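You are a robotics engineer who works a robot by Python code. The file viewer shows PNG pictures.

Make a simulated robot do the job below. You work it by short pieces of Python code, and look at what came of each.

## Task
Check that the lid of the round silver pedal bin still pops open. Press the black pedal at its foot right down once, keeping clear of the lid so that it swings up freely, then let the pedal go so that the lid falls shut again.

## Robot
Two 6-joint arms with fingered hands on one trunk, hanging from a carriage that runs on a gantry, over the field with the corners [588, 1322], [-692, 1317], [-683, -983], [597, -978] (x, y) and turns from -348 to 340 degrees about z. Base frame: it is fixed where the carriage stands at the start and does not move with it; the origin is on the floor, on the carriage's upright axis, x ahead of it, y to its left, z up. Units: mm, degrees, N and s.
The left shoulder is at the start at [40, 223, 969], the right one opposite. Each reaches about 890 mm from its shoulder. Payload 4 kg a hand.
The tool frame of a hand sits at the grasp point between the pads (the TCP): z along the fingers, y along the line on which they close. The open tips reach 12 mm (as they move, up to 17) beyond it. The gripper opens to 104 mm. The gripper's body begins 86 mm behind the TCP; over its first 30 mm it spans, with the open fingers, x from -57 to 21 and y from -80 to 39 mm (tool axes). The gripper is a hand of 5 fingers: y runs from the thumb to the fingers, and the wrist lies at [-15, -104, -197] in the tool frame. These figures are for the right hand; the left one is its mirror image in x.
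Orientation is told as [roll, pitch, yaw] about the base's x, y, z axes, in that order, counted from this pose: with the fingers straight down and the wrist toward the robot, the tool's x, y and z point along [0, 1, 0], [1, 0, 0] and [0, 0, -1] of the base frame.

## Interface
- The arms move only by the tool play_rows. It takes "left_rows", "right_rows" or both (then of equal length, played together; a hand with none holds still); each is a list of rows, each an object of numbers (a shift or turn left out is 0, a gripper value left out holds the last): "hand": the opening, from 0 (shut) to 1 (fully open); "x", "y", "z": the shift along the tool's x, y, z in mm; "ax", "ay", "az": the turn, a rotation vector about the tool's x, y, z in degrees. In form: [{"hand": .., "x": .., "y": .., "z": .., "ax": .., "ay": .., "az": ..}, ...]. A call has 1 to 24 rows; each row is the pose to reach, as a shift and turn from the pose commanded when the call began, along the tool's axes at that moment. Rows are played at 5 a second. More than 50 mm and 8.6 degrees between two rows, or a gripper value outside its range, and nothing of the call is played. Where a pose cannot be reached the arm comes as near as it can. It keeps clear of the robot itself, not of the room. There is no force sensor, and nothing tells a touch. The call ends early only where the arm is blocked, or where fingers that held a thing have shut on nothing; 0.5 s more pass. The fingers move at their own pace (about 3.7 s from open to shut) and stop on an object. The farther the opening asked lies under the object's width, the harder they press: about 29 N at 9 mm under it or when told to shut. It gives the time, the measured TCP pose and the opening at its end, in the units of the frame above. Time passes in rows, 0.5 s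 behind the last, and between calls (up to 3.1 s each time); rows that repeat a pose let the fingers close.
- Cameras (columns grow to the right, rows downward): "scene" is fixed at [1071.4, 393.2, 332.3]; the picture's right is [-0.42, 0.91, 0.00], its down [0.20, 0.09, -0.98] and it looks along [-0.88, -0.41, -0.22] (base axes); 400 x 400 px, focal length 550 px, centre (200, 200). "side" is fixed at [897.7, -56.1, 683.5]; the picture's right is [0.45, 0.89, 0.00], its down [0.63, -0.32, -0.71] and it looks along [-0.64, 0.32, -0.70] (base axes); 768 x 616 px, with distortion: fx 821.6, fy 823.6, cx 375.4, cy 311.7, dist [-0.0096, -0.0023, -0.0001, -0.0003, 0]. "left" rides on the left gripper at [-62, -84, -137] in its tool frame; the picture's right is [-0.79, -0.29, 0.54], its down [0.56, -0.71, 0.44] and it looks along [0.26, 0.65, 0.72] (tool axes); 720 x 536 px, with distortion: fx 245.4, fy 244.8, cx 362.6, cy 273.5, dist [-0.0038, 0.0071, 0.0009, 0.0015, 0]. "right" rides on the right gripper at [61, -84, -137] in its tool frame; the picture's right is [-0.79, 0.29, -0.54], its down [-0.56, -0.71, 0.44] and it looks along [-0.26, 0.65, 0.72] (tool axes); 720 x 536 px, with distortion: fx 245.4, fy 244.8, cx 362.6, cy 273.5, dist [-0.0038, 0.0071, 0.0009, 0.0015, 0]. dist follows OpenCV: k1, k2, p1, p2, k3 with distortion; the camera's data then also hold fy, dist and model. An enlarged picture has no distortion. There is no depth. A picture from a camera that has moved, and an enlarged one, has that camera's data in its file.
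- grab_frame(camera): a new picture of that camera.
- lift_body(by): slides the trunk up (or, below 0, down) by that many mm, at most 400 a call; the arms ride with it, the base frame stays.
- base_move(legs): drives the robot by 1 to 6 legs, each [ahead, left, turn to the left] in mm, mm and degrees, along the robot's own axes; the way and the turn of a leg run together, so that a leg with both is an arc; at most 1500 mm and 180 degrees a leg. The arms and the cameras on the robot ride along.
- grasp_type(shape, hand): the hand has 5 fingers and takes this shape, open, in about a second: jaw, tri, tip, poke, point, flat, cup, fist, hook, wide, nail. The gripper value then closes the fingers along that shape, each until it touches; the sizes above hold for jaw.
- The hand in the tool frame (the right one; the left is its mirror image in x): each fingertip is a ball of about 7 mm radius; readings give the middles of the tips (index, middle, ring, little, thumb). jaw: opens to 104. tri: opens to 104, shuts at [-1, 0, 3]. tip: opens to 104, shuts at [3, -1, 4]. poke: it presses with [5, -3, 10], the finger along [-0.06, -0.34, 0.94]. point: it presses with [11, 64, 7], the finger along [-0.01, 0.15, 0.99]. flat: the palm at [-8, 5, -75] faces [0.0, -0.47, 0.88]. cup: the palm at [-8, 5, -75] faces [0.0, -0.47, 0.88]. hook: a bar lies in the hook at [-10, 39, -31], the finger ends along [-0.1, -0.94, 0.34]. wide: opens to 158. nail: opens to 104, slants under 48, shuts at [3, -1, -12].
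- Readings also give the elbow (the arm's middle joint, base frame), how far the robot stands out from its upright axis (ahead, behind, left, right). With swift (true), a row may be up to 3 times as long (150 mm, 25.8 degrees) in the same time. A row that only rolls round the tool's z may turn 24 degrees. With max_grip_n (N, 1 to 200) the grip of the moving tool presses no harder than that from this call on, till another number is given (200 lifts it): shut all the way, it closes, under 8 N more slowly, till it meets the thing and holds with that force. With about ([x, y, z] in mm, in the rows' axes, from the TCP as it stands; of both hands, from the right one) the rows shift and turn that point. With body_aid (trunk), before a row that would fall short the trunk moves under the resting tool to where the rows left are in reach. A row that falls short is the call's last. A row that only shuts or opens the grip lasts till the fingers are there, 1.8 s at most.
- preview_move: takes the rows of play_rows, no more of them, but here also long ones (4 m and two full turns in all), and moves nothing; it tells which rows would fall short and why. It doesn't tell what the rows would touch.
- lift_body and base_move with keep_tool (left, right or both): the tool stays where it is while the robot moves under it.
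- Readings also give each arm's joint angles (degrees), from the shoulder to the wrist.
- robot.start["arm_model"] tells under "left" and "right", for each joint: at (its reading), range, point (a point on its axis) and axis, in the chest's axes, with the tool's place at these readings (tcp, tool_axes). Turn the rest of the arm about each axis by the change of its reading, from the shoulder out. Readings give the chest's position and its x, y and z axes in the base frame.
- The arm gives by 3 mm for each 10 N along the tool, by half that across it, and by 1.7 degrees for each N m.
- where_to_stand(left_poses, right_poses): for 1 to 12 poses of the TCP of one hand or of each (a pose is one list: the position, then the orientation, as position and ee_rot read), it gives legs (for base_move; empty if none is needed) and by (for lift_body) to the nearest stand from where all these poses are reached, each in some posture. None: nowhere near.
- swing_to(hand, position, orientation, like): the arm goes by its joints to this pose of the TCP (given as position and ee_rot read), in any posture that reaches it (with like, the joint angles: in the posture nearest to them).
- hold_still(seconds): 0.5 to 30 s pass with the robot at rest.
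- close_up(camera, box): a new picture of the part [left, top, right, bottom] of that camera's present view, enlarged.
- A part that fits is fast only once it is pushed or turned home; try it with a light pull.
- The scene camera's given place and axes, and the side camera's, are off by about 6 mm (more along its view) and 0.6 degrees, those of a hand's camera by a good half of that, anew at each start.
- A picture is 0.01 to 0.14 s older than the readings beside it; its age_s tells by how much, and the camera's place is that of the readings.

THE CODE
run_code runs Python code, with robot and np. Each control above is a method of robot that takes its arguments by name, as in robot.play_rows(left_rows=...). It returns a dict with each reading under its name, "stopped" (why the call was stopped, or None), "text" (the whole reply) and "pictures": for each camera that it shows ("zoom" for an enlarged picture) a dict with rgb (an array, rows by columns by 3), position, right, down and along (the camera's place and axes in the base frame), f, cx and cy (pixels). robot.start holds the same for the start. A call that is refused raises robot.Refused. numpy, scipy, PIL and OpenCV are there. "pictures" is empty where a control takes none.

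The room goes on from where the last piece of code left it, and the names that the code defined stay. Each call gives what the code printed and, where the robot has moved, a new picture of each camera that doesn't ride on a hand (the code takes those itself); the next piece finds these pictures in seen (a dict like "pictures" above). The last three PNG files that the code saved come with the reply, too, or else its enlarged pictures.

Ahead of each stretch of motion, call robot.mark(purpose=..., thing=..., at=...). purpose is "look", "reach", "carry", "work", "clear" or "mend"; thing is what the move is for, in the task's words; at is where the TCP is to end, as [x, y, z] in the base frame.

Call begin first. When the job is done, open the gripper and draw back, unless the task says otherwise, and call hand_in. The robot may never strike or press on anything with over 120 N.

Request:
begin()

```text
The code runs in /workdir/runs/start0.
time: 0.0
left_position: [412.6, 359.6, 306.9]
left_ee_rot: [0.0, 0.0, 0.1]
left_finger_gap: 103.6
left_shape: jaw
left_fingertips: [[-11.5, 58.4, 3.6], [10.0, 59.6, 4.1], [31.3, 59.1, 0.1], [55.3, 54.5, -18.4], [-0.7, -59.2, 1.7]]
left_joint angles: [-7.2, 11.7, 0.0, 78.8, 14.8, -34.8, -4.0]
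left_elbow: [28.3, 293.8, 632.1]
right_position: [369.2, -87.2, 223.3]
right_ee_rot: [-0.3, -0.1, -0.2]
right_finger_gap: 103.6
right_shape: jaw
right_fingertips: [[10.8, 58.2, 3.0], [-9.5, 59.3, 4.1], [-30.8, 58.1, -0.2], [-54.5, 54.5, -18.0], [0.4, -59.4, 1.9]]
right_joint angles: [-5.7, -6.7, 0.0, 61.4, 163.9, 19.1, -169.3]
right_elbow: [37.1, -183.8, 627.0]
trunk travel left (down, up): [-142.0, 658.0]
robot x, y, heading: [2.7, -1.3, -0.0]
stands out: [488.0, 94.0, 421.0, 285.0]
chest position: [-0.3, -0.3, 970.0]
chest axes: [[1.0, 0.0, 0.0], [0.0, 1.0, 0.0], [0.0, 0.0, 1.0]]
at 0 s; pictures: scene, side
```

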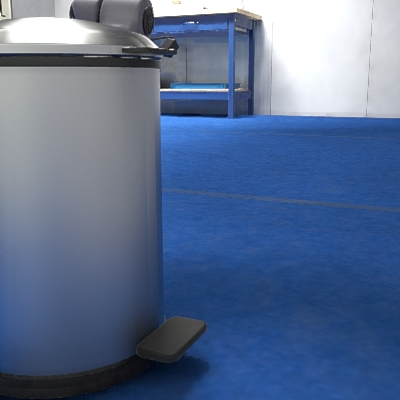

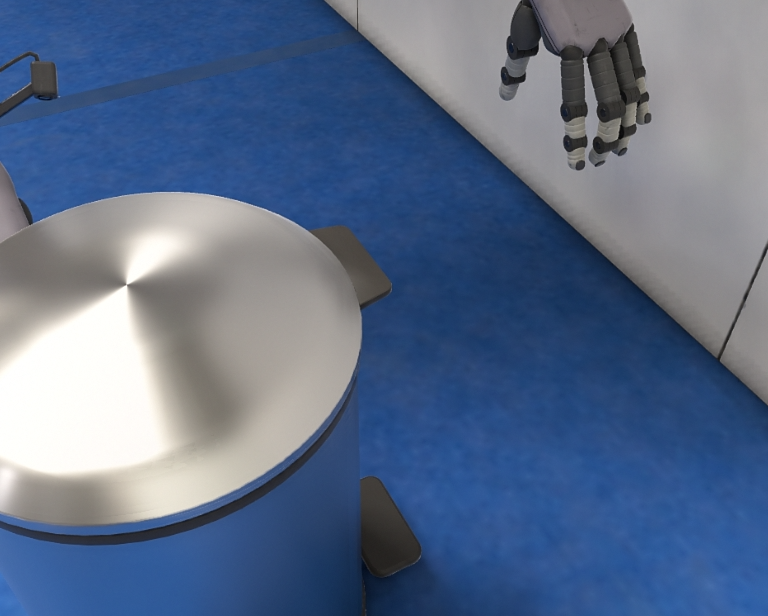

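```python
from PIL import Image
print(robot.start.keys())
print(robot.start['arm_model'])
P={}
for c in ['scene','side','left','right']:
    r=robot.grab_frame(camera=c)
    P[c]=r['pictures'][c]
    print(c,{k:v for k,v in P[c].items() if k!='rgb'})
Image.fromarray(P['left']['rgb']).save('l.png')
Image.fromarray(P['right']['rgb']).save('r.png')
Image.fromarray(P['scene']['rgb']).resize((1200,1200),Image.LANCZOS).save('s.png')
```

```text
dict_keys(['stopped', 'text', 'time', 'left_position', 'left_ee_rot', 'left_finger_gap', 'left_shape', 'left_fingertips', 'left_joint angles', 'left_elbow', 'right_position', 'right_ee_rot', 'right_finger_gap', 'right_shape', 'right_fingertips', 'right_joint angles', 'right_elbow', 'trunk travel left (down, up)', 'robot x, y, heading', 'stands out', 'chest position', 'chest axes', 'pictures', 'arm_model'])
{'left': {'at': [-7.22, 11.74, 0.0, 78.77, 14.78, -34.84, -3.98], 'range': [[-66.0, 170.0], [-23.0, 147.0], [0.0, 0.0], [2.0, 144.0], [-164.0, 164.0], [-115.0, 115.0], [-172.0, 172.0]], 'point': [[40.0, 152.4, 0.0], [40.0, 223.0, 0.0], [27.2, 244.0, -100.3], [27.6, 293.0, -338.0], [111.9, 303.0, -397.0], [307.8, 373.7, -465.3], [340.9, 373.7, -509.2]], 'axis': [[0.0, -1.0, 0.0], [0.9921, 0.0, -0.1258], [0.0, 0.0, 0.0], [-0.0256, -0.9791, -0.2018], [-0.9491, -0.0396, 0.3125], [0.0553, -0.9976, 0.0417], [-0.6018, 0.0, 0.7986]], 'slides': [False, False, False, False, False, False, False], 'tcp': [412.2, 358.7, -662.5], 'tool_axes': [[0.0001, 1.0, 0.0001], [1.0, -0.0001, 0.0], [0.0, 0.0001, -1.0]]}, 'right': {'at': [-5.67, -6.69, 0.0, 61.4, 163.86, 19.14, -169.28], 'range': [[-66.0, 170.0], [-23.0, 147.0], [0.0, 0.0], [2.0, 144.0], [-164.0, 164.0], [-115.0, 115.0], [-172.0, 172.0]], 'point': [[40.0, -152.3, 0.0], [40.0, -223.0, 0.0], [29.8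, -211.0, -102.0], [36.3, -182.9, -343.1], [101.0, -174.3, -423.3], [265.5, -101.1, -548.1], [298.7, -101.4, -592.0]], 'axis': [[0.0, -1.0, 0.0], [-0.9951, 0.0, 0.0988], [0.0, 0.0, 0.0], [-0.0115, -0.9932, -0.1159], [0.8267, 0.0558, -0.5598], [-0.1453, 0.9825, -0.1167], [0.6028, -0.0056, -0.7979]], 'slides': [False, False, False, False, False, False, False], 'tcp': [370.3, -87.4, -745.3], 'tool_axes': [[0.0032, 1.0, -0.0046], [1.0, -0.0032, 0.0012], [0.0012, -0.0046, -1.0]]}}
scene {'position': array([1071.4,  393.2,  332.3]), 'right': array([-0.4248,  0.9053,  0.    ]), 'down': array([ 0.199 ,  0.0934, -0.9755]), 'along': array([-0.8831, -0.4144, -0.2198]), 'f': 549.5, 'cx': 200.0, 'cy': 200.0, 'age_s': 0.063}
side {'position': array([897.7, -56.1, 683.5]), 'right': array([0.4507, 0.8927, 0.    ]), 'down': array([ 0.6254, -0.3158, -0.7136]), 'along': array([-0.637 ,  0.3216, -0.7006]), 'f': 821.6, 'cx': 375.4, 'cy': 311.7, 'fy': 823.6, 'dist': array([-0.0096, -0.0023, -0.0001, -0.0003,  0.    ]), 'model': 'radial', 'age_s': 0.033}
left {'position': array([328.7, 297.2, 442.6]), 'right': array([-0.2891, -0.7884, -0.5431]), 'down': array([-0.7055,  0.5589, -0.4358]), 'along': array([ 0.6471,  0.2571, -0.7177]), 'f': 245.4, 'cx': 362.6, 'cy': 273.5, 'fy': 244.8, 'dist': array([-0.0038,  0.0071,  0.0009,  0.0015,  0.    ]), 'model': 'radial', 'age_s': 0.034}
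right {'position': array([285.8, -24.1, 362.5]), 'right': array([ 0.2836, -0.7879,  0.5465]), 'down': array([-0.7077, -0.5566, -0.4353]), 'along': array([ 0.6472, -0.2633, -0.7155]), 'f': 245.4, 'cx': 362.6, 'cy': 273.5, 'fy': 244.8, 'dist': array([-0.0038,  0.0071,  0.0009,  0.0015,  0.    ]), 'model': 'radial', 'age_s': 0.022}
at 0 s; pictures: l.png, r.png, s.png
```

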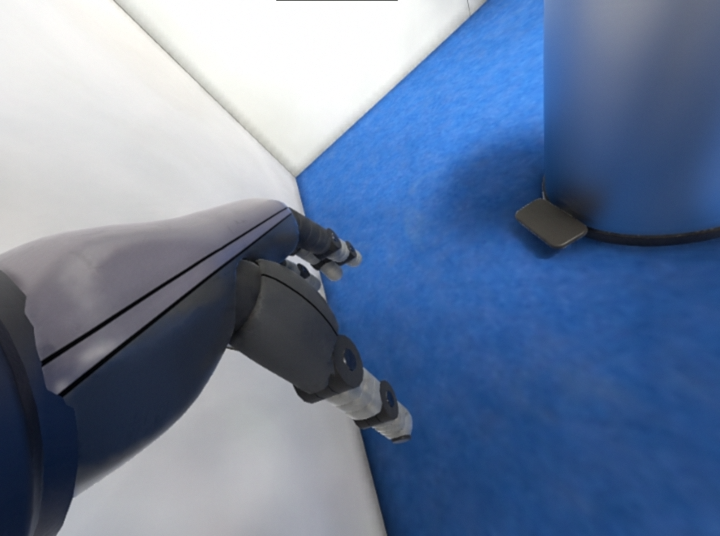

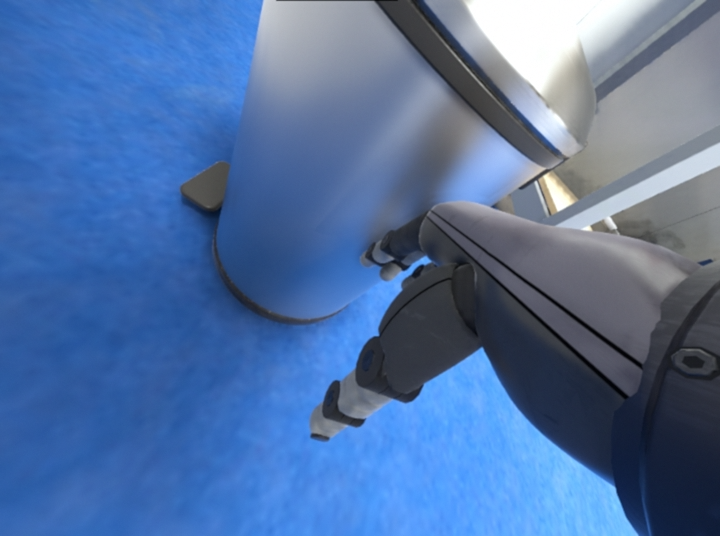

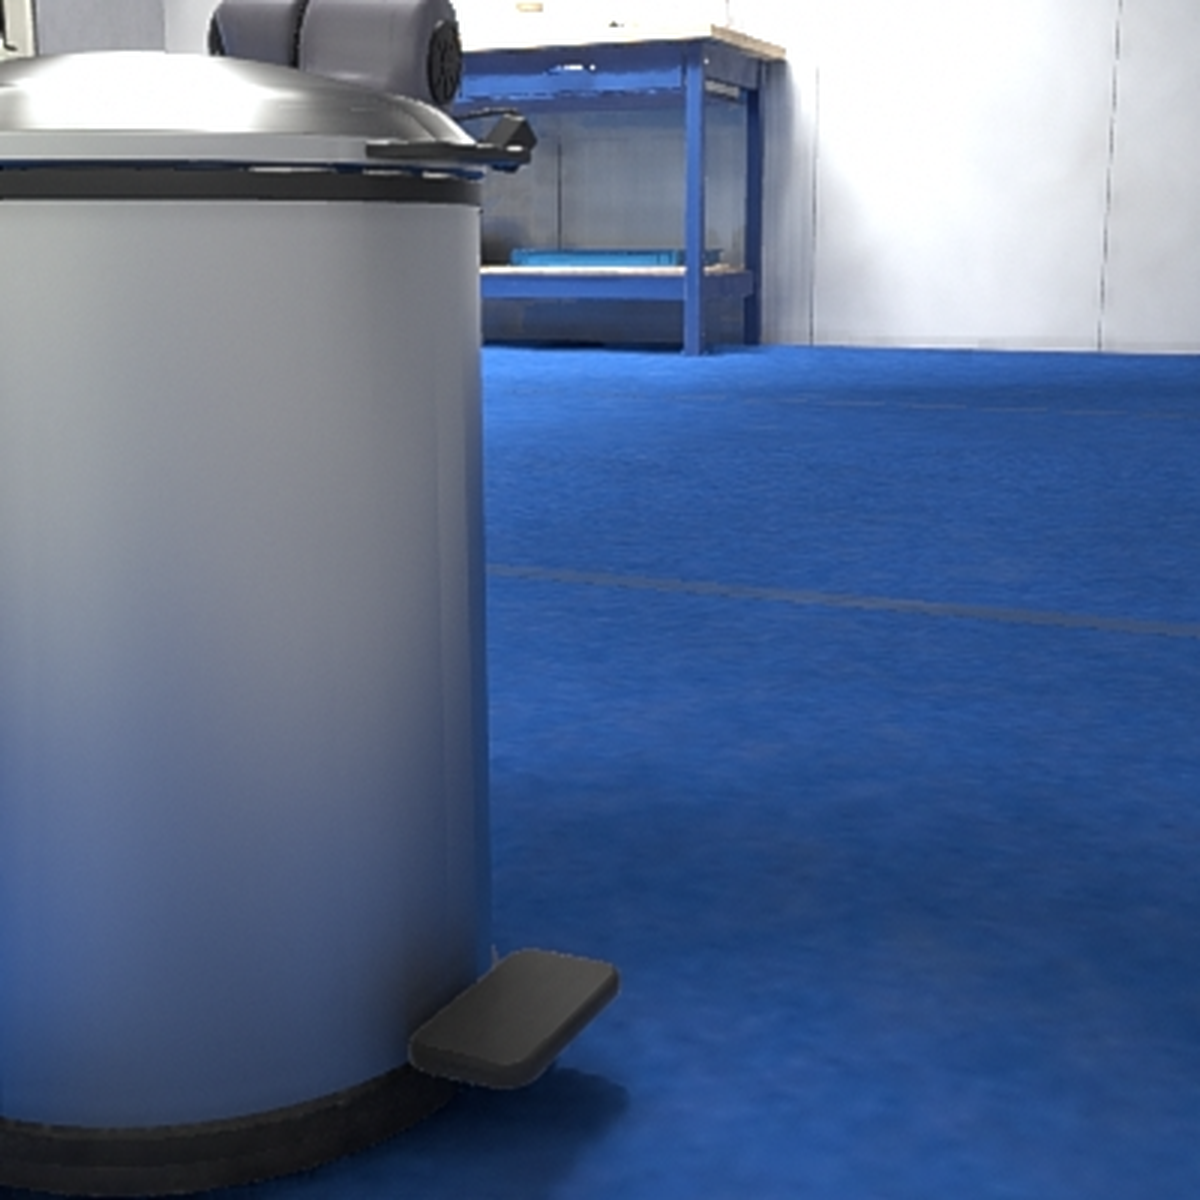

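```python
Z={}
for c,b in [('scene',[120,290,220,390]),('side',[330,460,450,590]),('left',[500,175,600,265])]:
    r=robot.close_up(camera=c,box=b)
    Z[c]=r['pictures']['zoom']
    print(c,Z[c]['rgb'].shape,{k:v for k,v in Z[c].items() if k!='rgb'})
    Image.fromarray(Z[c]['rgb']).save('z_%s.png'%c)
```

```text
scene (400, 400, 3) {'position': array([1071.4,  393.2,  332.3]), 'right': array([-0.4248,  0.9053,  0.    ]), 'down': array([ 0.199 ,  0.0934, -0.9755]), 'along': array([-0.8831, -0.4144, -0.2198]), 'f': 2198.0, 'cx': 320.0, 'cy': -360.0, 'age_s': 0.063}
side (614, 768, 3) {'position': array([897.7, -56.1, 683.5]), 'right': array([0.4507, 0.8927, 0.    ]), 'down': array([ 0.6254, -0.3158, -0.7136]), 'along': array([-0.637 ,  0.3216, -0.7006]), 'f': 3882.6, 'cx': 314.6, 'cy': -699.5, 'age_s': 0.033}
left (540, 720, 3) {'position': array([328.7, 297.2, 442.6]), 'right': array([-0.2891, -0.7884, -0.5431]), 'down': array([-0.7055,  0.5589, -0.4358]), 'along': array([ 0.6471,  0.2571, -0.7177]), 'f': 1469.8, 'cx': -757.1, 'cy': 591.5, 'age_s': 0.034}
at 0 s; pictures: z_scene.png, z_side.png, z_left.png
```

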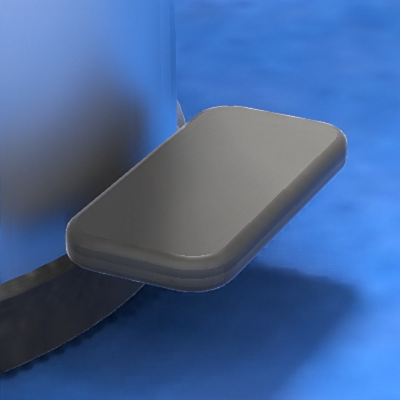

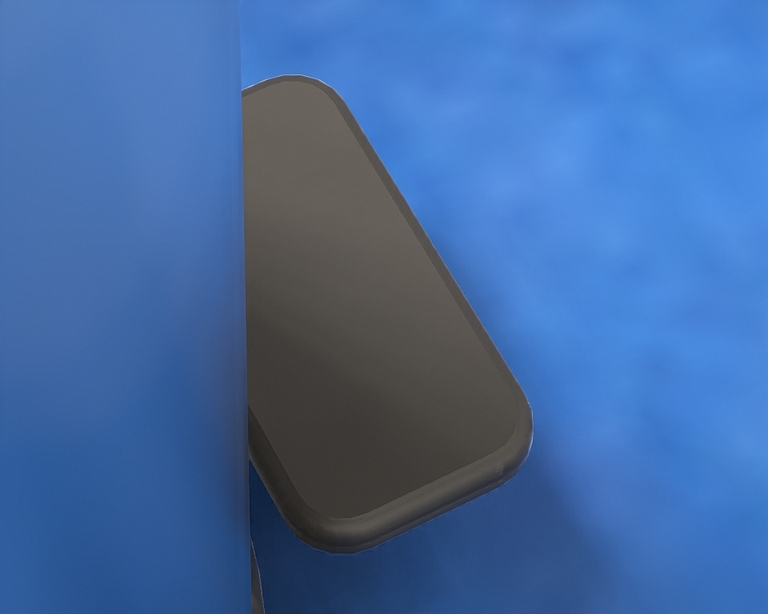

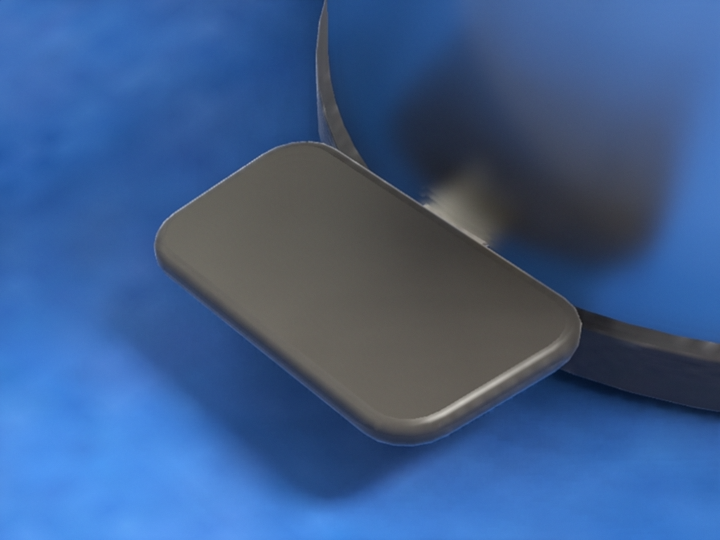

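```python
import cv2
def ray(p,u,v):
    if 'dist' in p:
        K=np.array([[p['f'],0,p['cx']],[0,p['fy'],p['cy']],[0,0,1]])
        x,y=cv2.undistortPoints(np.array([[[u,v]]],float),K,np.array(p['dist']))[0,0]
    else:
        x=(u-p['cx'])/p['f'];y=(v-p['cy'])/p['f']
    d=p['along']+x*p['right']+y*p['down']
    return np.array(p['position']),d/np.linalg.norm(d)
def tri(*rs):
    A=np.zeros((3,3));b=np.zeros(3)
    for o,d in rs:
        M=np.eye(3)-np.outer(d,d);A+=M;b+=M@o
    x=np.linalg.solve(A,b)
    return x.round(1),[round(float(np.linalg.norm(np.cross(x-o,d))),1) for o,d in rs]
def onz(r,z):
    o,d=r;return (o+d*(z-o[2])/d[2]).round(1)
def proj(p,X):
    q=np.array(X)-p['position'];z=q@p['along']
    return np.array([p['cx']+p['f']*(q@p['right'])/z,p['cy']+p.get('fy',p['f'])*(q@p['down'])/z])
S,D,L=Z['scene'],Z['side'],Z['left']
print('+x inner',tri(ray(S,62,232),ray(D,320,535),ray(L,305,132)))
print('+x outer',tri(ray(S,205,264),ray(D,530,437),ray(L,150,240)))
print('-x outer',tri(ray(S,348,126),ray(D,312,62),ray(L,405,432)))
print('-x inner',tri(ray(S,213,104),ray(L,585,312)))
print('lid apex',tri(ray(P['side'],127,285),ray(P['scene'],47,17)))
print('tab',tri(ray(P['side'],394,288),ray(P['scene'],158,49)), tri(ray(P['side'],345,224),ray(P['scene'],176,49)))
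for uv in [(0,520),(130,528),(280,460),(360,330),(320,235),(170,192),(30,225)]:
    print(onz(ray(P['side'],*uv),355))
print('base')
for uv in [(0,397),(60,397),(110,388),(148,370)]:
    print(onz(ray(P['scene'],*uv),0))
for uv in [(600,240),(660,246),(715,241)]:
    print(onz(ray(P['left'],*uv),0))
for uv in [(212,250),(235,298),(290,323),(335,314)]:
    print(onz(ray(P['right'],*uv),0))
print('wall')
for uv in [(357,32),(720,360),(767,405)]:
    print(onz(ray(P['side'],*uv),0))
for uv in [(297,177),(487,0),(385,535)]:
    print(onz(ray(P['left'],*uv),0))
```

```text
+x inner (array([598.8,  96.1,  42.6]), [3.3, 3.3, 1.0])
+x outer (array([597.9, 140.5,  41.4]), [3.2, 2.7, 3.0])
-x outer (array([508.1, 140.6,  43.3]), [2.3, 2.1, 1.6])
-x inner (array([512.3,  94.8,  41.9]), [0.7, 0.7])
lid apex (array([564.1, -31. , 397.2]), [1.5, 1.5])
tab (array([584.1, 116.2, 356.1]), [3.3, 3.3]) (array([526.8, 109.5, 361.3]), [0.6, 0.6])
[ 642.5 -118.5  355. ]
[673.1 -66.6 355. ]
[669.2   7.7 355. ]
[608.1  80.5 355. ]
[521.8  94.5 355. ]
[435.   23.3 355. ]
[428.8 -67.1 355. ]
base
[688.  -21.3   0. ]
[660.9  36.4   0. ]
[623.9  74.6   0. ]
[573.6  93.    0. ]
[503.5  80.8   0. ]
[456.6  46.1   0. ]
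[433.2  10.7   0. ]
[479.9  74.8   0. ]
[434.6   7.8   0. ]
[443.5 -77.6   0. ]
[ 498.5 -138.     0. ]
wall
[-385.3  554.2    0. ]
[519.6 568.2   0. ]
[591.2 566.9   0. ]
[1439.5  571.4    0. ]
[1451.4 -364.1    0. ]
[283.2 578.1   0. ]
at 0 s; pictures: none, as the robot has not moved
```

```python
from scipy.optimize import least_squares
from scipy.spatial.transform import Rotation as Rot
sil=[ray(P['scene'],160.3,80),ray(P['scene'],162,190),ray(S,175,50),ray(D,241,50),ray(D,248,450),ray(P['left'],545,20),ray(L,328,40),ray(P['right'],262,10),ray(P['right'],240,120),ray(P['right'],222,205),ray(P['right'],360,297),ray(P['right'],505,197)]
def res(p):
    out=[]
    for o,d in sil:
        n=np.array([-d[1],d[0]]);n/=np.linalg.norm(n)
        out.append(abs((p[:2]-o[:2])@n)-p[2])
    return out
s=least_squares(res,[557,-35,124]);print(s.x,np.round(s.fun,1))
for ori in ([0,0,0],[-10,0,-20],[-10,-8,-30],[-5,-10,-45],[0,-12,-90]):
    r=robot.where_to_stand(left_poses=[[555,130,90]+ori,[555,130,12]+ori])
    print(ori,r['text'])
r=robot.close_up(camera='right',box=[300,170,480,330]);Image.fromarray(r['pictures']['zoom']['rgb']).save('a.png')
r=robot.close_up(camera='right',box=[460,80,660,260]);Image.fromarray(r['pictures']['zoom']['rgb']).save('b.png')
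```

```text
[553.92182947 -29.31909384 121.23163496] [-4.6 -4.6 -4.6 -0.7 -1.1 -0.1  1.1  5.1  4.7  4.6  0.7 -0.6]
[0, 0, 0] legs: None
by: None
[-10, 0, -20] legs: None
by: None
[-10, -8, -30] legs: None
by: None
[-5, -10, -45] legs: None
by: None
[0, -12, -90] legs: None
by: None
at 0 s; pictures: scene, side, a.png, b.png
```

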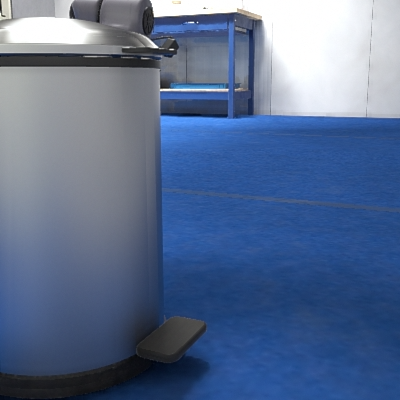

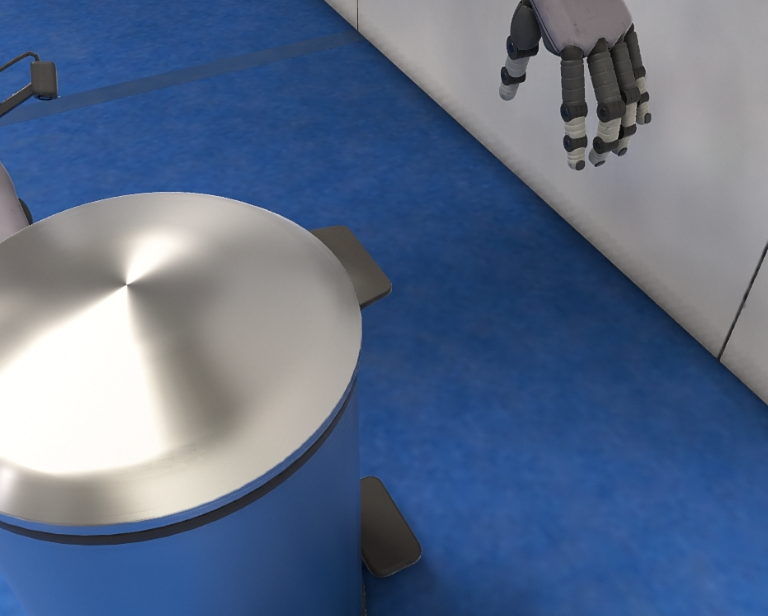

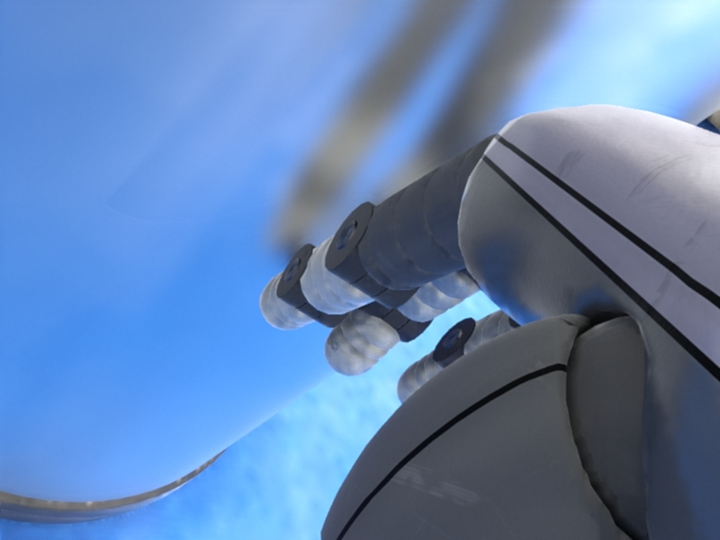

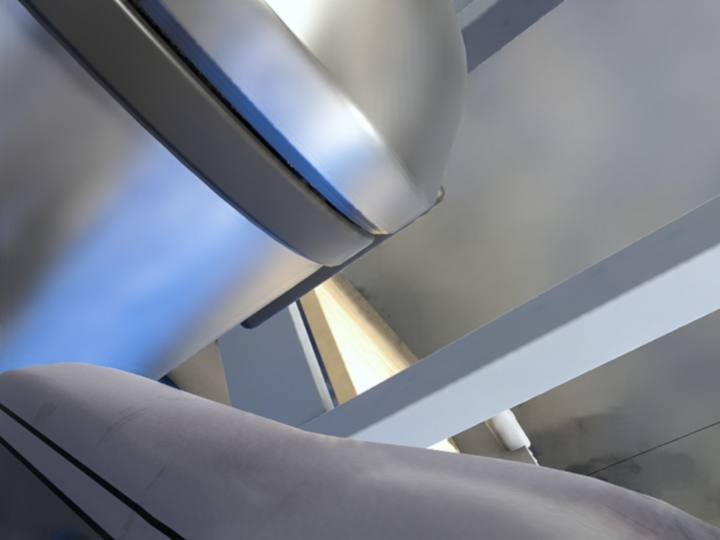

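```python
AM=robot.start['arm_model']
R0=np.array([[0,1,0],[1,0,0],[0,0,-1.]]).T
def Rof(o): return Rot.from_euler('xyz',o,degrees=True).as_matrix()@R0
def oof(R): return Rot.from_matrix(R@R0.T).as_euler('xyz',degrees=True)
def fk(side,q):
    m=AM[side];R=np.eye(3);t=np.zeros(3);pts=[]
    for i in range(7):
        p=np.array(m['point'][i]);a=np.array(m['axis'][i])
        pts.append(R@p+t)
        if np.linalg.norm(a)<.5: continue
        Ri=Rot.from_rotvec(a/np.linalg.norm(a)*np.radians(q[i]-m['at'][i])).as_matrix()
        t=t+R@(p-Ri@p);R=R@Ri
    return R@np.array(m['tcp'])+t,R@np.array(m['tool_axes']).T,np.array(pts)
idx=[0,1,3,4,5,6]
def ik(side,p,R,q0=None):
    m=AM[side];q0=np.array(m['at'] if q0 is None else q0,float)
    lo=np.array(m['range'])[idx,0];hi=np.array(m['range'])[idx,1]
    def f(x):
        q=np.zeros(7);q[idx]=x;pp,RR,_=fk(side,q)
        return np.r_[pp-p,300*Rot.from_matrix(RR@R.T).as_rotvec()]
    s=least_squares(f,np.clip(q0[idx],lo+.01,hi-.01),bounds=(lo,hi));q=np.zeros(7);q[idx]=s.x
    return q,np.linalg.norm(s.fun)
def Rz(a): return Rot.from_euler('z',a,degrees=True).as_matrix()
def ikw(side,p,o,base,q0=None):
    c=np.array([base[0],base[1],base[3]]);B=Rz(base[2])
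    q,e=ik(side,B.T@(np.array(p)-c),B.T@Rof(o),q0)
    return q,e,(B@fk(side,q)[2].T).T+c
np.set_printoptions(suppress=True,precision=1,linewidth=150)
for o in ([0,0,0],[-10,0,-15],[-10,10,-15],[-10,20,-15]):
  for base in ([200,0,0,830],[280,0,0,830],[350,0,0,830]):
    q,e,pts=ikw('left',[555,128,18],o,base);print(o,base,q,round(e,1),pts[3],pts[5])
for z in (20,30,45):
  for ori in ([0,0,0],[-10,10,-15],[-10,20,-15]):
    r=robot.where_to_stand(left_poses=[[555,128,z]+ori])
    print(z,ori,r['text'].replace('\n',' '))
```

```text
[0, 0, 0] [200, 0, 0, 830] [ 21.4 -11.3   0.    2.   38.5  17.7 -40.3] 2.9 [391.  155.6 526.8] [451.3 142.6 212.4]
[0, 0, 0] [280, 0, 0, 830] [  -9.2   -2.3    0.    49.5  153.7    3.6 -155.5] 0.0 [294.6 209.  485.8] [450.6 143.  215.2]
[0, 0, 0] [350, 0, 0, 830] [ -18.9   -3.1    0.    58.1  141.8    2.8 -144.4] 0.0 [307.5 204.2 495.1] [450.6 143.  215.2]
[-10, 0, -15] [200, 0, 0, 830] [  8.2  -4.9   0.   34.3  56.8 -15.  -64.5] 0.0 [318.8 193.8 495. ] [466.8 202.4 209.6]
[-10, 0, -15] [280, 0, 0, 830] [ -7.5  -5.9   0.   52.2  49.2 -16.5 -58.4] 0.0 [305.3 187.6 486.7] [466.8 202.4 209.6]
[-10, 0, -15] [350, 0, 0, 830] [-17.2  -5.6   0.   60.1  55.6 -16.2 -65.4] 0.0 [317.4 189.3 494. ] [466.8 202.4 209.6]
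[-10, 10, -15] [200, 0, 0, 830] [ 13.5  -7.6   0.   25.7  26.2 -16.4 -34.4] 0.0 [348.9 177.7 505.4] [500.5 193.3 224.8]
[-10, 10, -15] [280, 0, 0, 830] [ -4.6  -8.6   0.   48.7  19.7 -21.3 -30.4] 0.0 [322.9 171.5 488.5] [500.5 193.3 224.8]
[-10, 10, -15] [350, 0, 0, 830] [-15.   -9.    0.   57.9  21.9 -20.7 -34.1] 0.0 [331.3 169.  494. ] [500.5 193.3 224.8]
[-10, 20, -15] [200, 0, 0, 830] [ 21.7  -8.7   0.   12.   10.8 -18.6 -17.7] 6.7 [393.8 170.7 525.2] [532.  184.2 239.4]
[-10, 20, -15] [280, 0, 0, 830] [  0.2  -9.7   0.   42.9   5.7 -28.8 -16. ] 0.0 [351.5 164.9 491. ] [536.2 183.8 233.7]
[-10, 20, -15] [350, 0, 0, 830] [-11.2 -10.4   0.   54.2   5.7 -28.9 -18.2] 0.0 [353.7 160.6 492.2] [536.2 183.8 233.7]
20 [0, 0, 0] legs: None by: None
20 [-10, 10, -15] legs: None by: None
20 [-10, 20, -15] legs: [[450.0, 0.0, 0.0], [0.0, 0.0, -15.0]] by: -100.0
30 [0, 0, 0] legs: None by: None
30 [-10, 10, -15] legs: [[450.0, 0.0, 0.0]] by: -100.0
30 [-10, 20, -15] legs: [[450.0, 0.0, 0.0]] by: -100.0
45 [0, 0, 0] legs: [[375.0, 0.0, 0.0]] by: -100.0
45 [-10, 10, -15] legs: [[375.0, 0.0, 0.0]] by: -100.0
45 [-10, 20, -15] legs: [[450.0, 0.0, 0.0]] by: -100.0
at 0 s; pictures: scene, side
```

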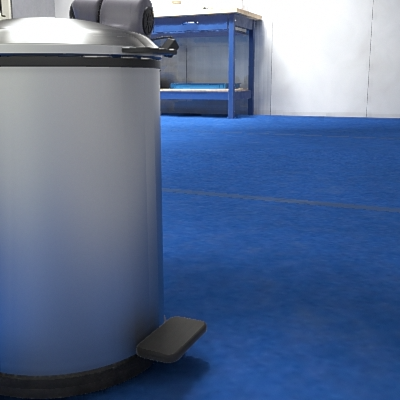

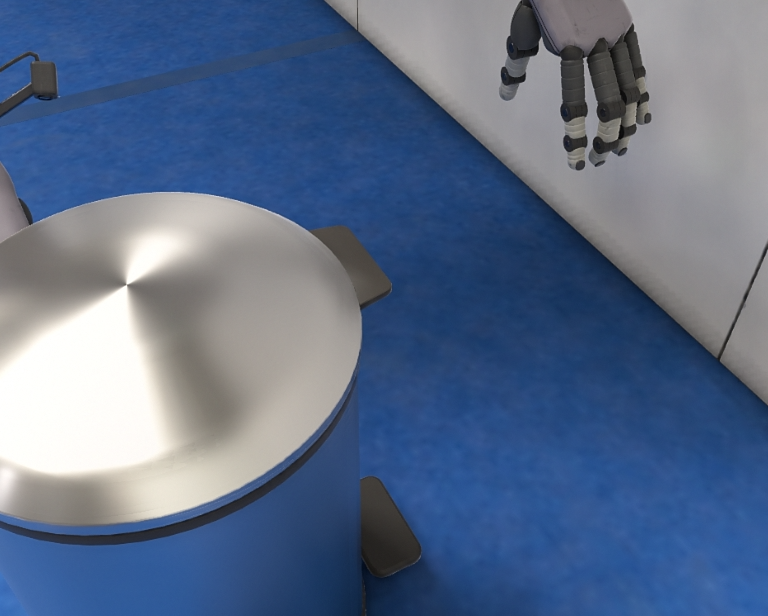

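```python
TIP=np.array([-11,64,7.]);FD=np.array([.01,.15,.99]);BC=np.array([554,-30.]);BR=123
def arc(leg,s,twist=True):
    a,l,t=np.array(leg)*s;th=np.radians(t)
    if abs(th)<1e-9 or not twist: return np.array([a,l,t])
    V=np.array([[np.sin(th),-(1-np.cos(th))],[1-np.cos(th),np.sin(th)]])/th
    return np.r_[V@[a,l],t]
def Rpress(yaw,tilt,pitch=8.6): return Rot.from_euler('x',-tilt,degrees=True).as_matrix()@Rof([0,pitch,yaw])
rp=np.array([[443,-76],[443,-97],[443,-118],[440,-142],[420,-63],[306,-4]])
for leg in ([70,150,-40],[60,170,-45],[73,209,-45],[50,150,-50],[90,120,-40]):
    print('LEG',leg,arc(leg,1))
    for tw in (True,False):
        print(' right clr',[round(float(np.min(np.linalg.norm((Rz(b[2])[:2,:2]@rp.T).T+b[:2]-BC,axis=1))-BR)) for b in [arc(leg,s,tw) for s in np.linspace(0,1,11)]])
    q=None
    for s in np.linspace(0,1,5):
        q,e,pts=ikw('left',[412.6,359.6,306.9],[0,0,0],list(arc(leg,s))+[970],q)
    print(' kept',q,round(e,1),pts[3])
    b=list(arc(leg,1))+[835];R=Rpress(-35,5,11)
    for z in (70,42,15,0):
        p=np.array([554,126,z])-R@TIP
        q,e,pts=ikw('left',p,oof(R),b,q);print('  ',z,p,q,round(e,1),pts[3],pts[5])
print(R@FD,oof(R))
for X in ([330,-220,0],[400,-250,0],[380,-320,0],[300,-300,0],[450,-200,0]): print(X,proj(P['right'],X))
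```

```text
LEG [70, 150, -40] [114.7 114.7 -40. ]
 right clr [-3, 3, 12, 22, 35, 47, 59, 71, 84, 91, 92]
 right clr [-3, 3, 13, 24, 37, 52, 65, 79, 93, 107, 122]
 kept [-53.7  13.8   0.   85.8 -70.7 -21.9 117.8] 0.0 [148.8 484.  747.6]
   70 [509.9 171.8  85.2] [ -18.2   17.2    0.    62.1 -135.5   18.3  156.1] 0.0 [297.6 385.  513.2] [465.4 239.7 293.5]
   42 [509.9 171.8  57.2] [ -14.    13.6    0.    49.4 -114.9   12.2  131.1] 0.0 [301.2 355.1 503.3] [465.4 239.7 265.5]
   15 [509.9 171.8  30.2] [ -8.8   8.3   0.   36.3 -75.6   8.   86.9] 0.0 [303.7 311.9 493.9] [465.4 239.7 238.5]
   0 [509.9 171.8  15.2] [ -4.7   5.7   0.   29.4 -51.9   7.5  61.2] 0.0 [312.  284.7 491.3] [465.4 239.7 223.5]
LEG [60, 170, -45] [117.4 130.7 -45. ]
 right clr [-3, 6, 17, 30, 45, 60, 74, 88, 103, 105, 108]
 right clr [-3, 6, 18, 33, 50, 67, 84, 101, 119, 138, 157]
 kept [-55.6  11.5   0.   85.7 -73.8 -24.4 123.4] 0.0 [167.3 493.2 754.5]
   70 [509.9 171.8  85.2] [ -20.8   18.3    0.    64.7 -142.    17.1  168. ] 0.0 [317.5 398.6 518.9] [465.4 239.7 293.5]
   42 [509.9 171.8  57.2] [ -16.7   14.5    0.    51.5 -119.2   10.2  140.7] 0.0 [317.2 368.2 507.3] [465.4 239.7 265.5]
   15 [509.9 171.8  30.2] [-11.5   7.8   0.   38.9 -68.1   5.1  83.7] 0.0 [309.  320.5 495. ] [465.4 239.7 238.5]
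   0 [509.9 171.8  15.2] [ -7.8   5.2   0.   33.7 -41.5   4.4  55.2] 0.0 [313.5 293.7 491.4] [465.4 239.7 223.5]
LEG [73, 209, -45] [143.7 160.9 -45. ]
 right clr [-3, 2, 10, 19, 30, 41, 50, 61, 72, 78, 76]
 right clr [-3, 3, 12, 23, 36, 50, 65, 79, 95, 111, 128]
 kept [-55.3   5.3   0.   87.  -76.8 -25.2 119.8] 0.0 [165.  499.5 750. ]
   70 [509.9 171.8  85.2] [ -20.7   14.6    0.    66.5 -149.    17.9  172. ] 6.6 [327.9 414.8 512.8] [468.2 244.5 290.1]
   42 [509.9 171.8  57.2] [ -17.    12.5    0.    57.  -144.2   12.7  164.5] 0.0 [333.2 392.1 504.9] [465.4 239.7 265.5]
   15 [509.9 171.8  30.2] [-12.2   4.6   0.   40.8 -75.9   2.3  89.5] 0.0 [318.8 340.3 493.4] [465.4 239.7 238.5]
   0 [509.9 171.8  15.2] [ -8.9   0.2   0.   40.6 -21.6  -2.7  32.3] 0.4 [313.8 308.1 490.4] [465.7 239.8 223.7]
LEG [50, 150, -50] [105.3 111.2 -50. ]
 right clr [-3, 10, 27, 47, 68, 88, 108, 126, 133, 140, 149]
 right clr [-3, 11, 29, 50, 73, 95, 117, 140, 164, 177, 193]
 kept [-58.8  14.8   0.   82.9 -78.4 -25.7 137. ] 0.0 [196.2 486.1 771.6]
   70 [509.9 171.8  85.2] [ -25.    21.8    0.    63.  -131.8   12.3  165.1] 0.0 [330.5 388.2 532.6] [465.4 239.7 293.5]
   42 [509.9 171.8  57.2] [-20.6  15.3   0.   49.9 -91.1   6.3 117.7] 0.0 [314.5 349.8 513.6] [465.4 239.7 265.5]
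   15 [509.9 171.8  30.2] [-15.1   9.5   0.   41.1 -47.7   4.3  69.3] 0.0 [307.5 305.9 499.5] [465.4 239.7 238.5]
   0 [509.9 171.8  15.2] [-11.3   7.8   0.   35.9 -28.8   4.9  48.8] 0.0 [313.8 282.6 494.8] [465.4 239.7 223.5]
LEG [90, 120, -40] [123.1  80.3 -40. ]
 right clr [-3, 3, 13, 25, 40, 53, 67, 82, 89, 91, 95]
 right clr [-3, 3, 13, 26, 40, 54, 67, 81, 96, 109, 114]
 kept [-56.6  18.5   0.   82.9 -80.2 -20.8 133.1] 0.0 [171.3 473.3 765. ]
   70 [509.9 171.8  85.2] [ -21.8   18.8    0.    61.5 -123.7   15.5  145.8] 0.0 [297.2 369.8 521.2] [465.4 239.7 293.5]
   42 [509.9 171.8  57.2] [-17.5  14.3   0.   49.5 -99.   11.1 115.9] 0.0 [296.9 336.4 507.9] [465.4 239.7 265.5]
   15 [509.9 171.8  30.2] [-12.1   9.6   0.   38.2 -67.    9.1  79.4] 0.0 [301.8 296.3 497. ] [465.4 239.7 238.5]
   0 [509.9 171.8  15.2] [ -8.2   7.6   0.   31.5 -49.4   9.5  59.9] 0.0 [311.7 272.3 493.1] [465.4 239.7 223.5]
[-0.  -0.1 -1. ] [ -4.1   8.1 -35.7]
[330, -220, 0] [340.  443.3]
[400, -250, 0] [370.3 399.8]
[380, -320, 0] [400.6 430.8]
[300, -300, 0] [379.4 489.7]
[450, -200, 0] [354.9 356.4]
at 0 s; pictures: none, as the robot has not moved
```

```python
import itertools,time
t0=time.time();out=[]
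for leg in ([70,150,-40],[110,140,-35],[100,110,-35],[130,110,-35],[110,100,-30],[120,130,-40]):
    clr=[round(float(np.min(np.linalg.norm((Rz(b[2])[:2,:2]@rp.T).T+b[:2]-BC,axis=1))-BR)) for b in [arc(leg,s) for s in np.linspace(0,1,6)]]
    q=None
    for s in np.linspace(0,1,4):
        q,e,pts=ikw('left',[412.6,359.6,306.9],[0,0,0],list(arc(leg,s))+[970],q)
    qk=q.copy();print('LEG',leg,arc(leg,1),clr,'kept',qk)
    for yaw,tilt,pitch in ((0,5,10),(10,5,12),(-10,5,14)):
        b=list(arc(leg,1))+[835];R=Rpress(yaw,tilt,pitch);q=qk
        for z in (70,42,15,0):
            p=np.array([554,126,z])-R@TIP
            q,e,pts=ikw('left',p,oof(R),b,q)
            if z in(70,15,0):print('   ',(yaw,tilt,pitch),z,q,round(e,1))
print(time.time()-t0)
```

```text
LEG [70, 150, -40] [114.7 114.7 -40. ] [-3, 12, 35, 59, 84, 92] kept [-53.7  13.8   0.   85.8 -70.7 -21.9 117.8]
    (0, 5, 10) 70 [-17.8  -3.9   0.   66.6 -35.7 -28.8  67.8] 0.0
    (0, 5, 10) 15 [ -9.3  -1.1   0.   41.7 -61.3 -16.4  98. ] 0.0
    (0, 5, 10) 0 [ -6.    0.8   0.   32.4 -79.5 -13.  117.9] 0.0
    (10, 5, 12) 70 [-16.   -5.5   0.   67.  -35.2 -35.8  74.9] 0.0
    (10, 5, 12) 15 [ -7.9  -3.4   0.   43.6 -50.6 -23.9  94.8] 0.0
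    (10, 5, 12) 0 [ -4.7  -2.4   0.   34.7 -60.5 -20.1 106.4] 0.0
    (-10, 5, 14) 70 [-17.9  -1.3   0.   71.5 -16.9 -31.4  43. ] 0.0
    (-10, 5, 14) 15 [ -9.8  -0.6   0.   48.6 -28.2 -17.6  56.2] 0.0
    (-10, 5, 14) 0 [ -6.5   0.1   0.   38.9 -39.9 -11.9  68.8] 0.0
LEG [110, 140, -35] [144.7  98.9 -35. ] [-3, 1, 14, 28, 47, 45] kept [-54.2  14.2   0.   85.4 -76.9 -19.1 120.3]
    (0, 5, 10) 70 [-19.6  -6.6   0.   67.6 -37.9 -26.7  63.6] 0.0
    (0, 5, 10) 15 [-11.4  -2.9   0.   43.  -66.6 -14.9  97.7] 0.0
    (0, 5, 10) 0 [ -8.1  -0.8   0.   34.4 -85.2 -12.1 118.3] 0.0
    (10, 5, 12) 70 [-18.   -8.4   0.   67.9 -38.2 -33.5  71.3] 0.0
    (10, 5, 12) 15 [-10.1  -5.5   0.   44.9 -55.2 -22.4  93.7] 0.0
    (10, 5, 12) 0 [ -7.   -4.3   0.   36.4 -65.6 -19.1 105.9] 0.0
    (-10, 5, 14) 70 [-19.5  -4.3   0.   72.9 -17.6 -30.5  37.1] 0.0
    (-10, 5, 14) 15 [-11.6  -3.    0.   50.3 -29.3 -16.9  51.3] 0.0
    (-10, 5, 14) 0 [ -8.5  -2.1   0.   40.9 -41.4 -11.4  64.5] 0.0
LEG [100, 110, -35] [126.5  73.7 -35. ] [-3, 6, 26, 47, 72, 71] kept [-54.2  19.2   0.   83.6 -76.8 -18.2 125.5]
    (0, 5, 10) 70 [-19.5  -3.2   0.   68.4 -31.5 -26.8  60. ] 0.0
    (0, 5, 10) 15 [-11.2  -0.4   0.   43.2 -59.8 -13.5  92.6] 0.0
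    (0, 5, 10) 0 [ -7.9   2.    0.   34.  -83.2  -9.7 117.9] 0.0
    (10, 5, 12) 70 [-18.   -4.9   0.   68.9 -32.5 -33.7  68.3] 0.0
    (10, 5, 12) 15 [-10.   -2.9   0.   45.7 -48.7 -21.5  88.7] 0.0
    (10, 5, 12) 0 [ -6.9  -1.8   0.   36.9 -59.7 -17.6 101.2] 0.0
    (-10, 5, 14) 70 [-19.3  -0.5   0.   73.3 -11.9 -30.8  34.8] 0.0
    (-10, 5, 14) 15 [-11.2  -0.1   0.   51.2 -20.1 -17.2  44. ] 0.0
    (-10, 5, 14) 0 [ -8.1   0.2   0.   42.1 -28.2 -11.7  52.7] 0.0
LEG [130, 110, -35] [154.6  64.8 -35. ] [-3, 2, 19, 38, 51, 50] kept [-57.   19.3   0.   82.7 -87.5 -18.6 137. ]
    (0, 5, 10) 70 [-23.4  -4.1   0.   70.1 -35.1 -25.   63. ] 0.0
    (0, 5, 10) 15 [-15.2  -0.6   0.   45.6 -66.5 -12.9  99.2] 0.0
    (0, 5, 10) 0 [-12.1   1.7   0.   37.5 -87.6 -10.  122.3] 0.0
    (10, 5, 12) 70 [-21.9  -6.    0.   70.9 -35.3 -32.1  70.3] 0.0
    (10, 5, 12) 15 [-14.1  -3.6   0.   48.4 -52.6 -20.9  92.1] 0.0
    (10, 5, 12) 0 [-11.2  -2.4   0.   40.3 -63.3 -17.5 104.5] 0.0
    (-10, 5, 14) 70 [-23.3  -1.6   0.   75.4 -14.1 -29.   36. ] 0.0
    (-10, 5, 14) 15 [-15.3  -0.9   0.   53.6 -24.2 -15.9  47.6] 0.0
    (-10, 5, 14) 0 [-12.3  -0.3   0.   44.6 -34.9 -10.4  59.1] 0.0
LEG [110, 100, -30] [130.6  67.3 -30. ] [-3, 0, 12, 26, 45, 48] kept [-51.6  19.1   0.   84.3 -71.6 -15.6 115.4]
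    (0, 5, 10) 70 [-17.5  -5.    0.   67.6 -29.7 -26.5  52.6] 0.0
    (0, 5, 10) 15 [ -9.1  -1.8   0.   41.8 -59.1 -12.5  86.5] 0.0
    (0, 5, 10) 0 [ -5.7   1.    0.   32.1 -86.8  -8.3 116.4] 0.0
    (10, 5, 12) 70 [-16.1  -6.7   0.   67.6 -32.5 -33.   62.7] 0.0
    (10, 5, 12) 15 [ -8.   -4.3   0.   43.9 -49.7 -20.5  84.5] 0.0
    (10, 5, 12) 0 [ -4.8  -3.    0.   34.7 -62.2 -16.3  98.7] 0.0
    (-10, 5, 14) 70 [-17.   -2.3   0.   72.4 -10.5 -31.6  27.6] 0.0
    (-10, 5, 14) 15 [ -9.   -1.8   0.   50.3 -17.  -17.9  35.5] 0.0
    (-10, 5, 14) 0 [ -5.7  -1.4   0.   41.3 -23.5 -12.4  42.6] 0.0
LEG [120, 130, -40] [154.1  79.5 -40. ] [-3, 7, 29, 53, 65, 68] kept [-58.8  16.6   0.   82.6 -88.6 -21.4 140.2]
    (0, 5, 10) 70 [-24.9  -3.6   0.   70.2 -39.  -25.6  71.7] 0.0
    (0, 5, 10) 15 [-16.7  -0.2   0.   46.5 -68.2 -14.7 105.7] 0.0
    (0, 5, 10) 0 [-13.7   1.6   0.   38.6 -85.4 -12.2 124.7] 0.0
    (10, 5, 12) 70 [-23.4  -5.4   0.   71.4 -37.2 -33.   77. ] 0.0
    (10, 5, 12) 15 [-15.5  -3.1   0.   49.3 -53.6 -22.3  98. ] 0.0
    (10, 5, 12) 0 [-12.7  -2.    0.   41.4 -63.1 -19.1 109.1] 0.0
    (-10, 5, 14) 70 [-25.1  -1.1   0.   75.4 -18.1 -28.2  44.7] 0.0
    (-10, 5, 14) 15 [-17.1  -0.2   0.   53.2 -31.8 -15.1  60.2] 0.0
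    (-10, 5, 14) 0 [-14.2   0.9   0.   43.9 -47.   -9.6  76.5] 0.0
1.0799963474273682
at 0 s; pictures: none, as the robot has not moved
```

```python
RP=Rpress(3,5,12)
pp=np.array([554,126,42.])-RP@TIP
print(pp,oof(RP),RP@FD*100)
robot.mark(purpose='reach',thing='black pedal of the pedal bin',at=[float(v) for v in (pp+[0,0,25]).round()])
r=robot.base_move(legs=[[88,110,-37]],keep_tool='left');print(r['text'])
for c in ['left','right']:
    P[c]=robot.grab_frame(camera=c)['pictures'][c];Image.fromarray(P[c]['rgb']).save(c+'.png')
```

```text
[492.4 135.5  61.4] [-5.1 12.2  1.9] [ -6.   -8.  -99.6]
time: 6.0
left_position: [410.6, 364.7, 306.4]
left_ee_rot: [0.1, -0.1, 0.5]
left_finger_gap: 103.6
left_shape: jaw
left_fingertips: [[-11.5, 58.4, 3.6], [10.0, 59.6, 4.1], [31.3, 59.1, 0.1], [55.3, 54.5, -18.4], [-0.7, -59.2, 1.7]]
left_joint angles: [-54.6, 19.4, 0.0, 83.6, -75.6, -19.1, 126.2]
left_elbow: [152.1, 470.8, 757.7]
right_position: [361.9, -213.4, 224.3]
right_ee_rot: [-0.3, 0.0, -36.6]
right_finger_gap: 103.6
right_shape: jaw
right_fingertips: [[10.8, 58.2, 3.0], [-9.5, 59.3, 4.1], [-30.8, 58.1, -0.2], [-54.5, 54.5, -18.0], [0.4, -59.4, 1.9]]
right_joint angles: [-5.7, -6.7, 0.0, 61.4, 163.8, 19.1, -169.3]
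right_elbow: [37.0, -91.5, 624.9]
trunk travel left (down, up): [-142.0, 658.0]
robot x, y, heading: [117.2, 77.3, -36.4]
stands out: [446.0, 284.0, 491.0, 285.0]
chest position: [116.8, 78.3, 970.0]
chest axes: [[0.8036, -0.5952, -0.0002], [0.5952, 0.8036, -0.0001], [0.0002, 0.0, 1.0]]
at 6 s; pictures: scene, side, left.png, right.png
```

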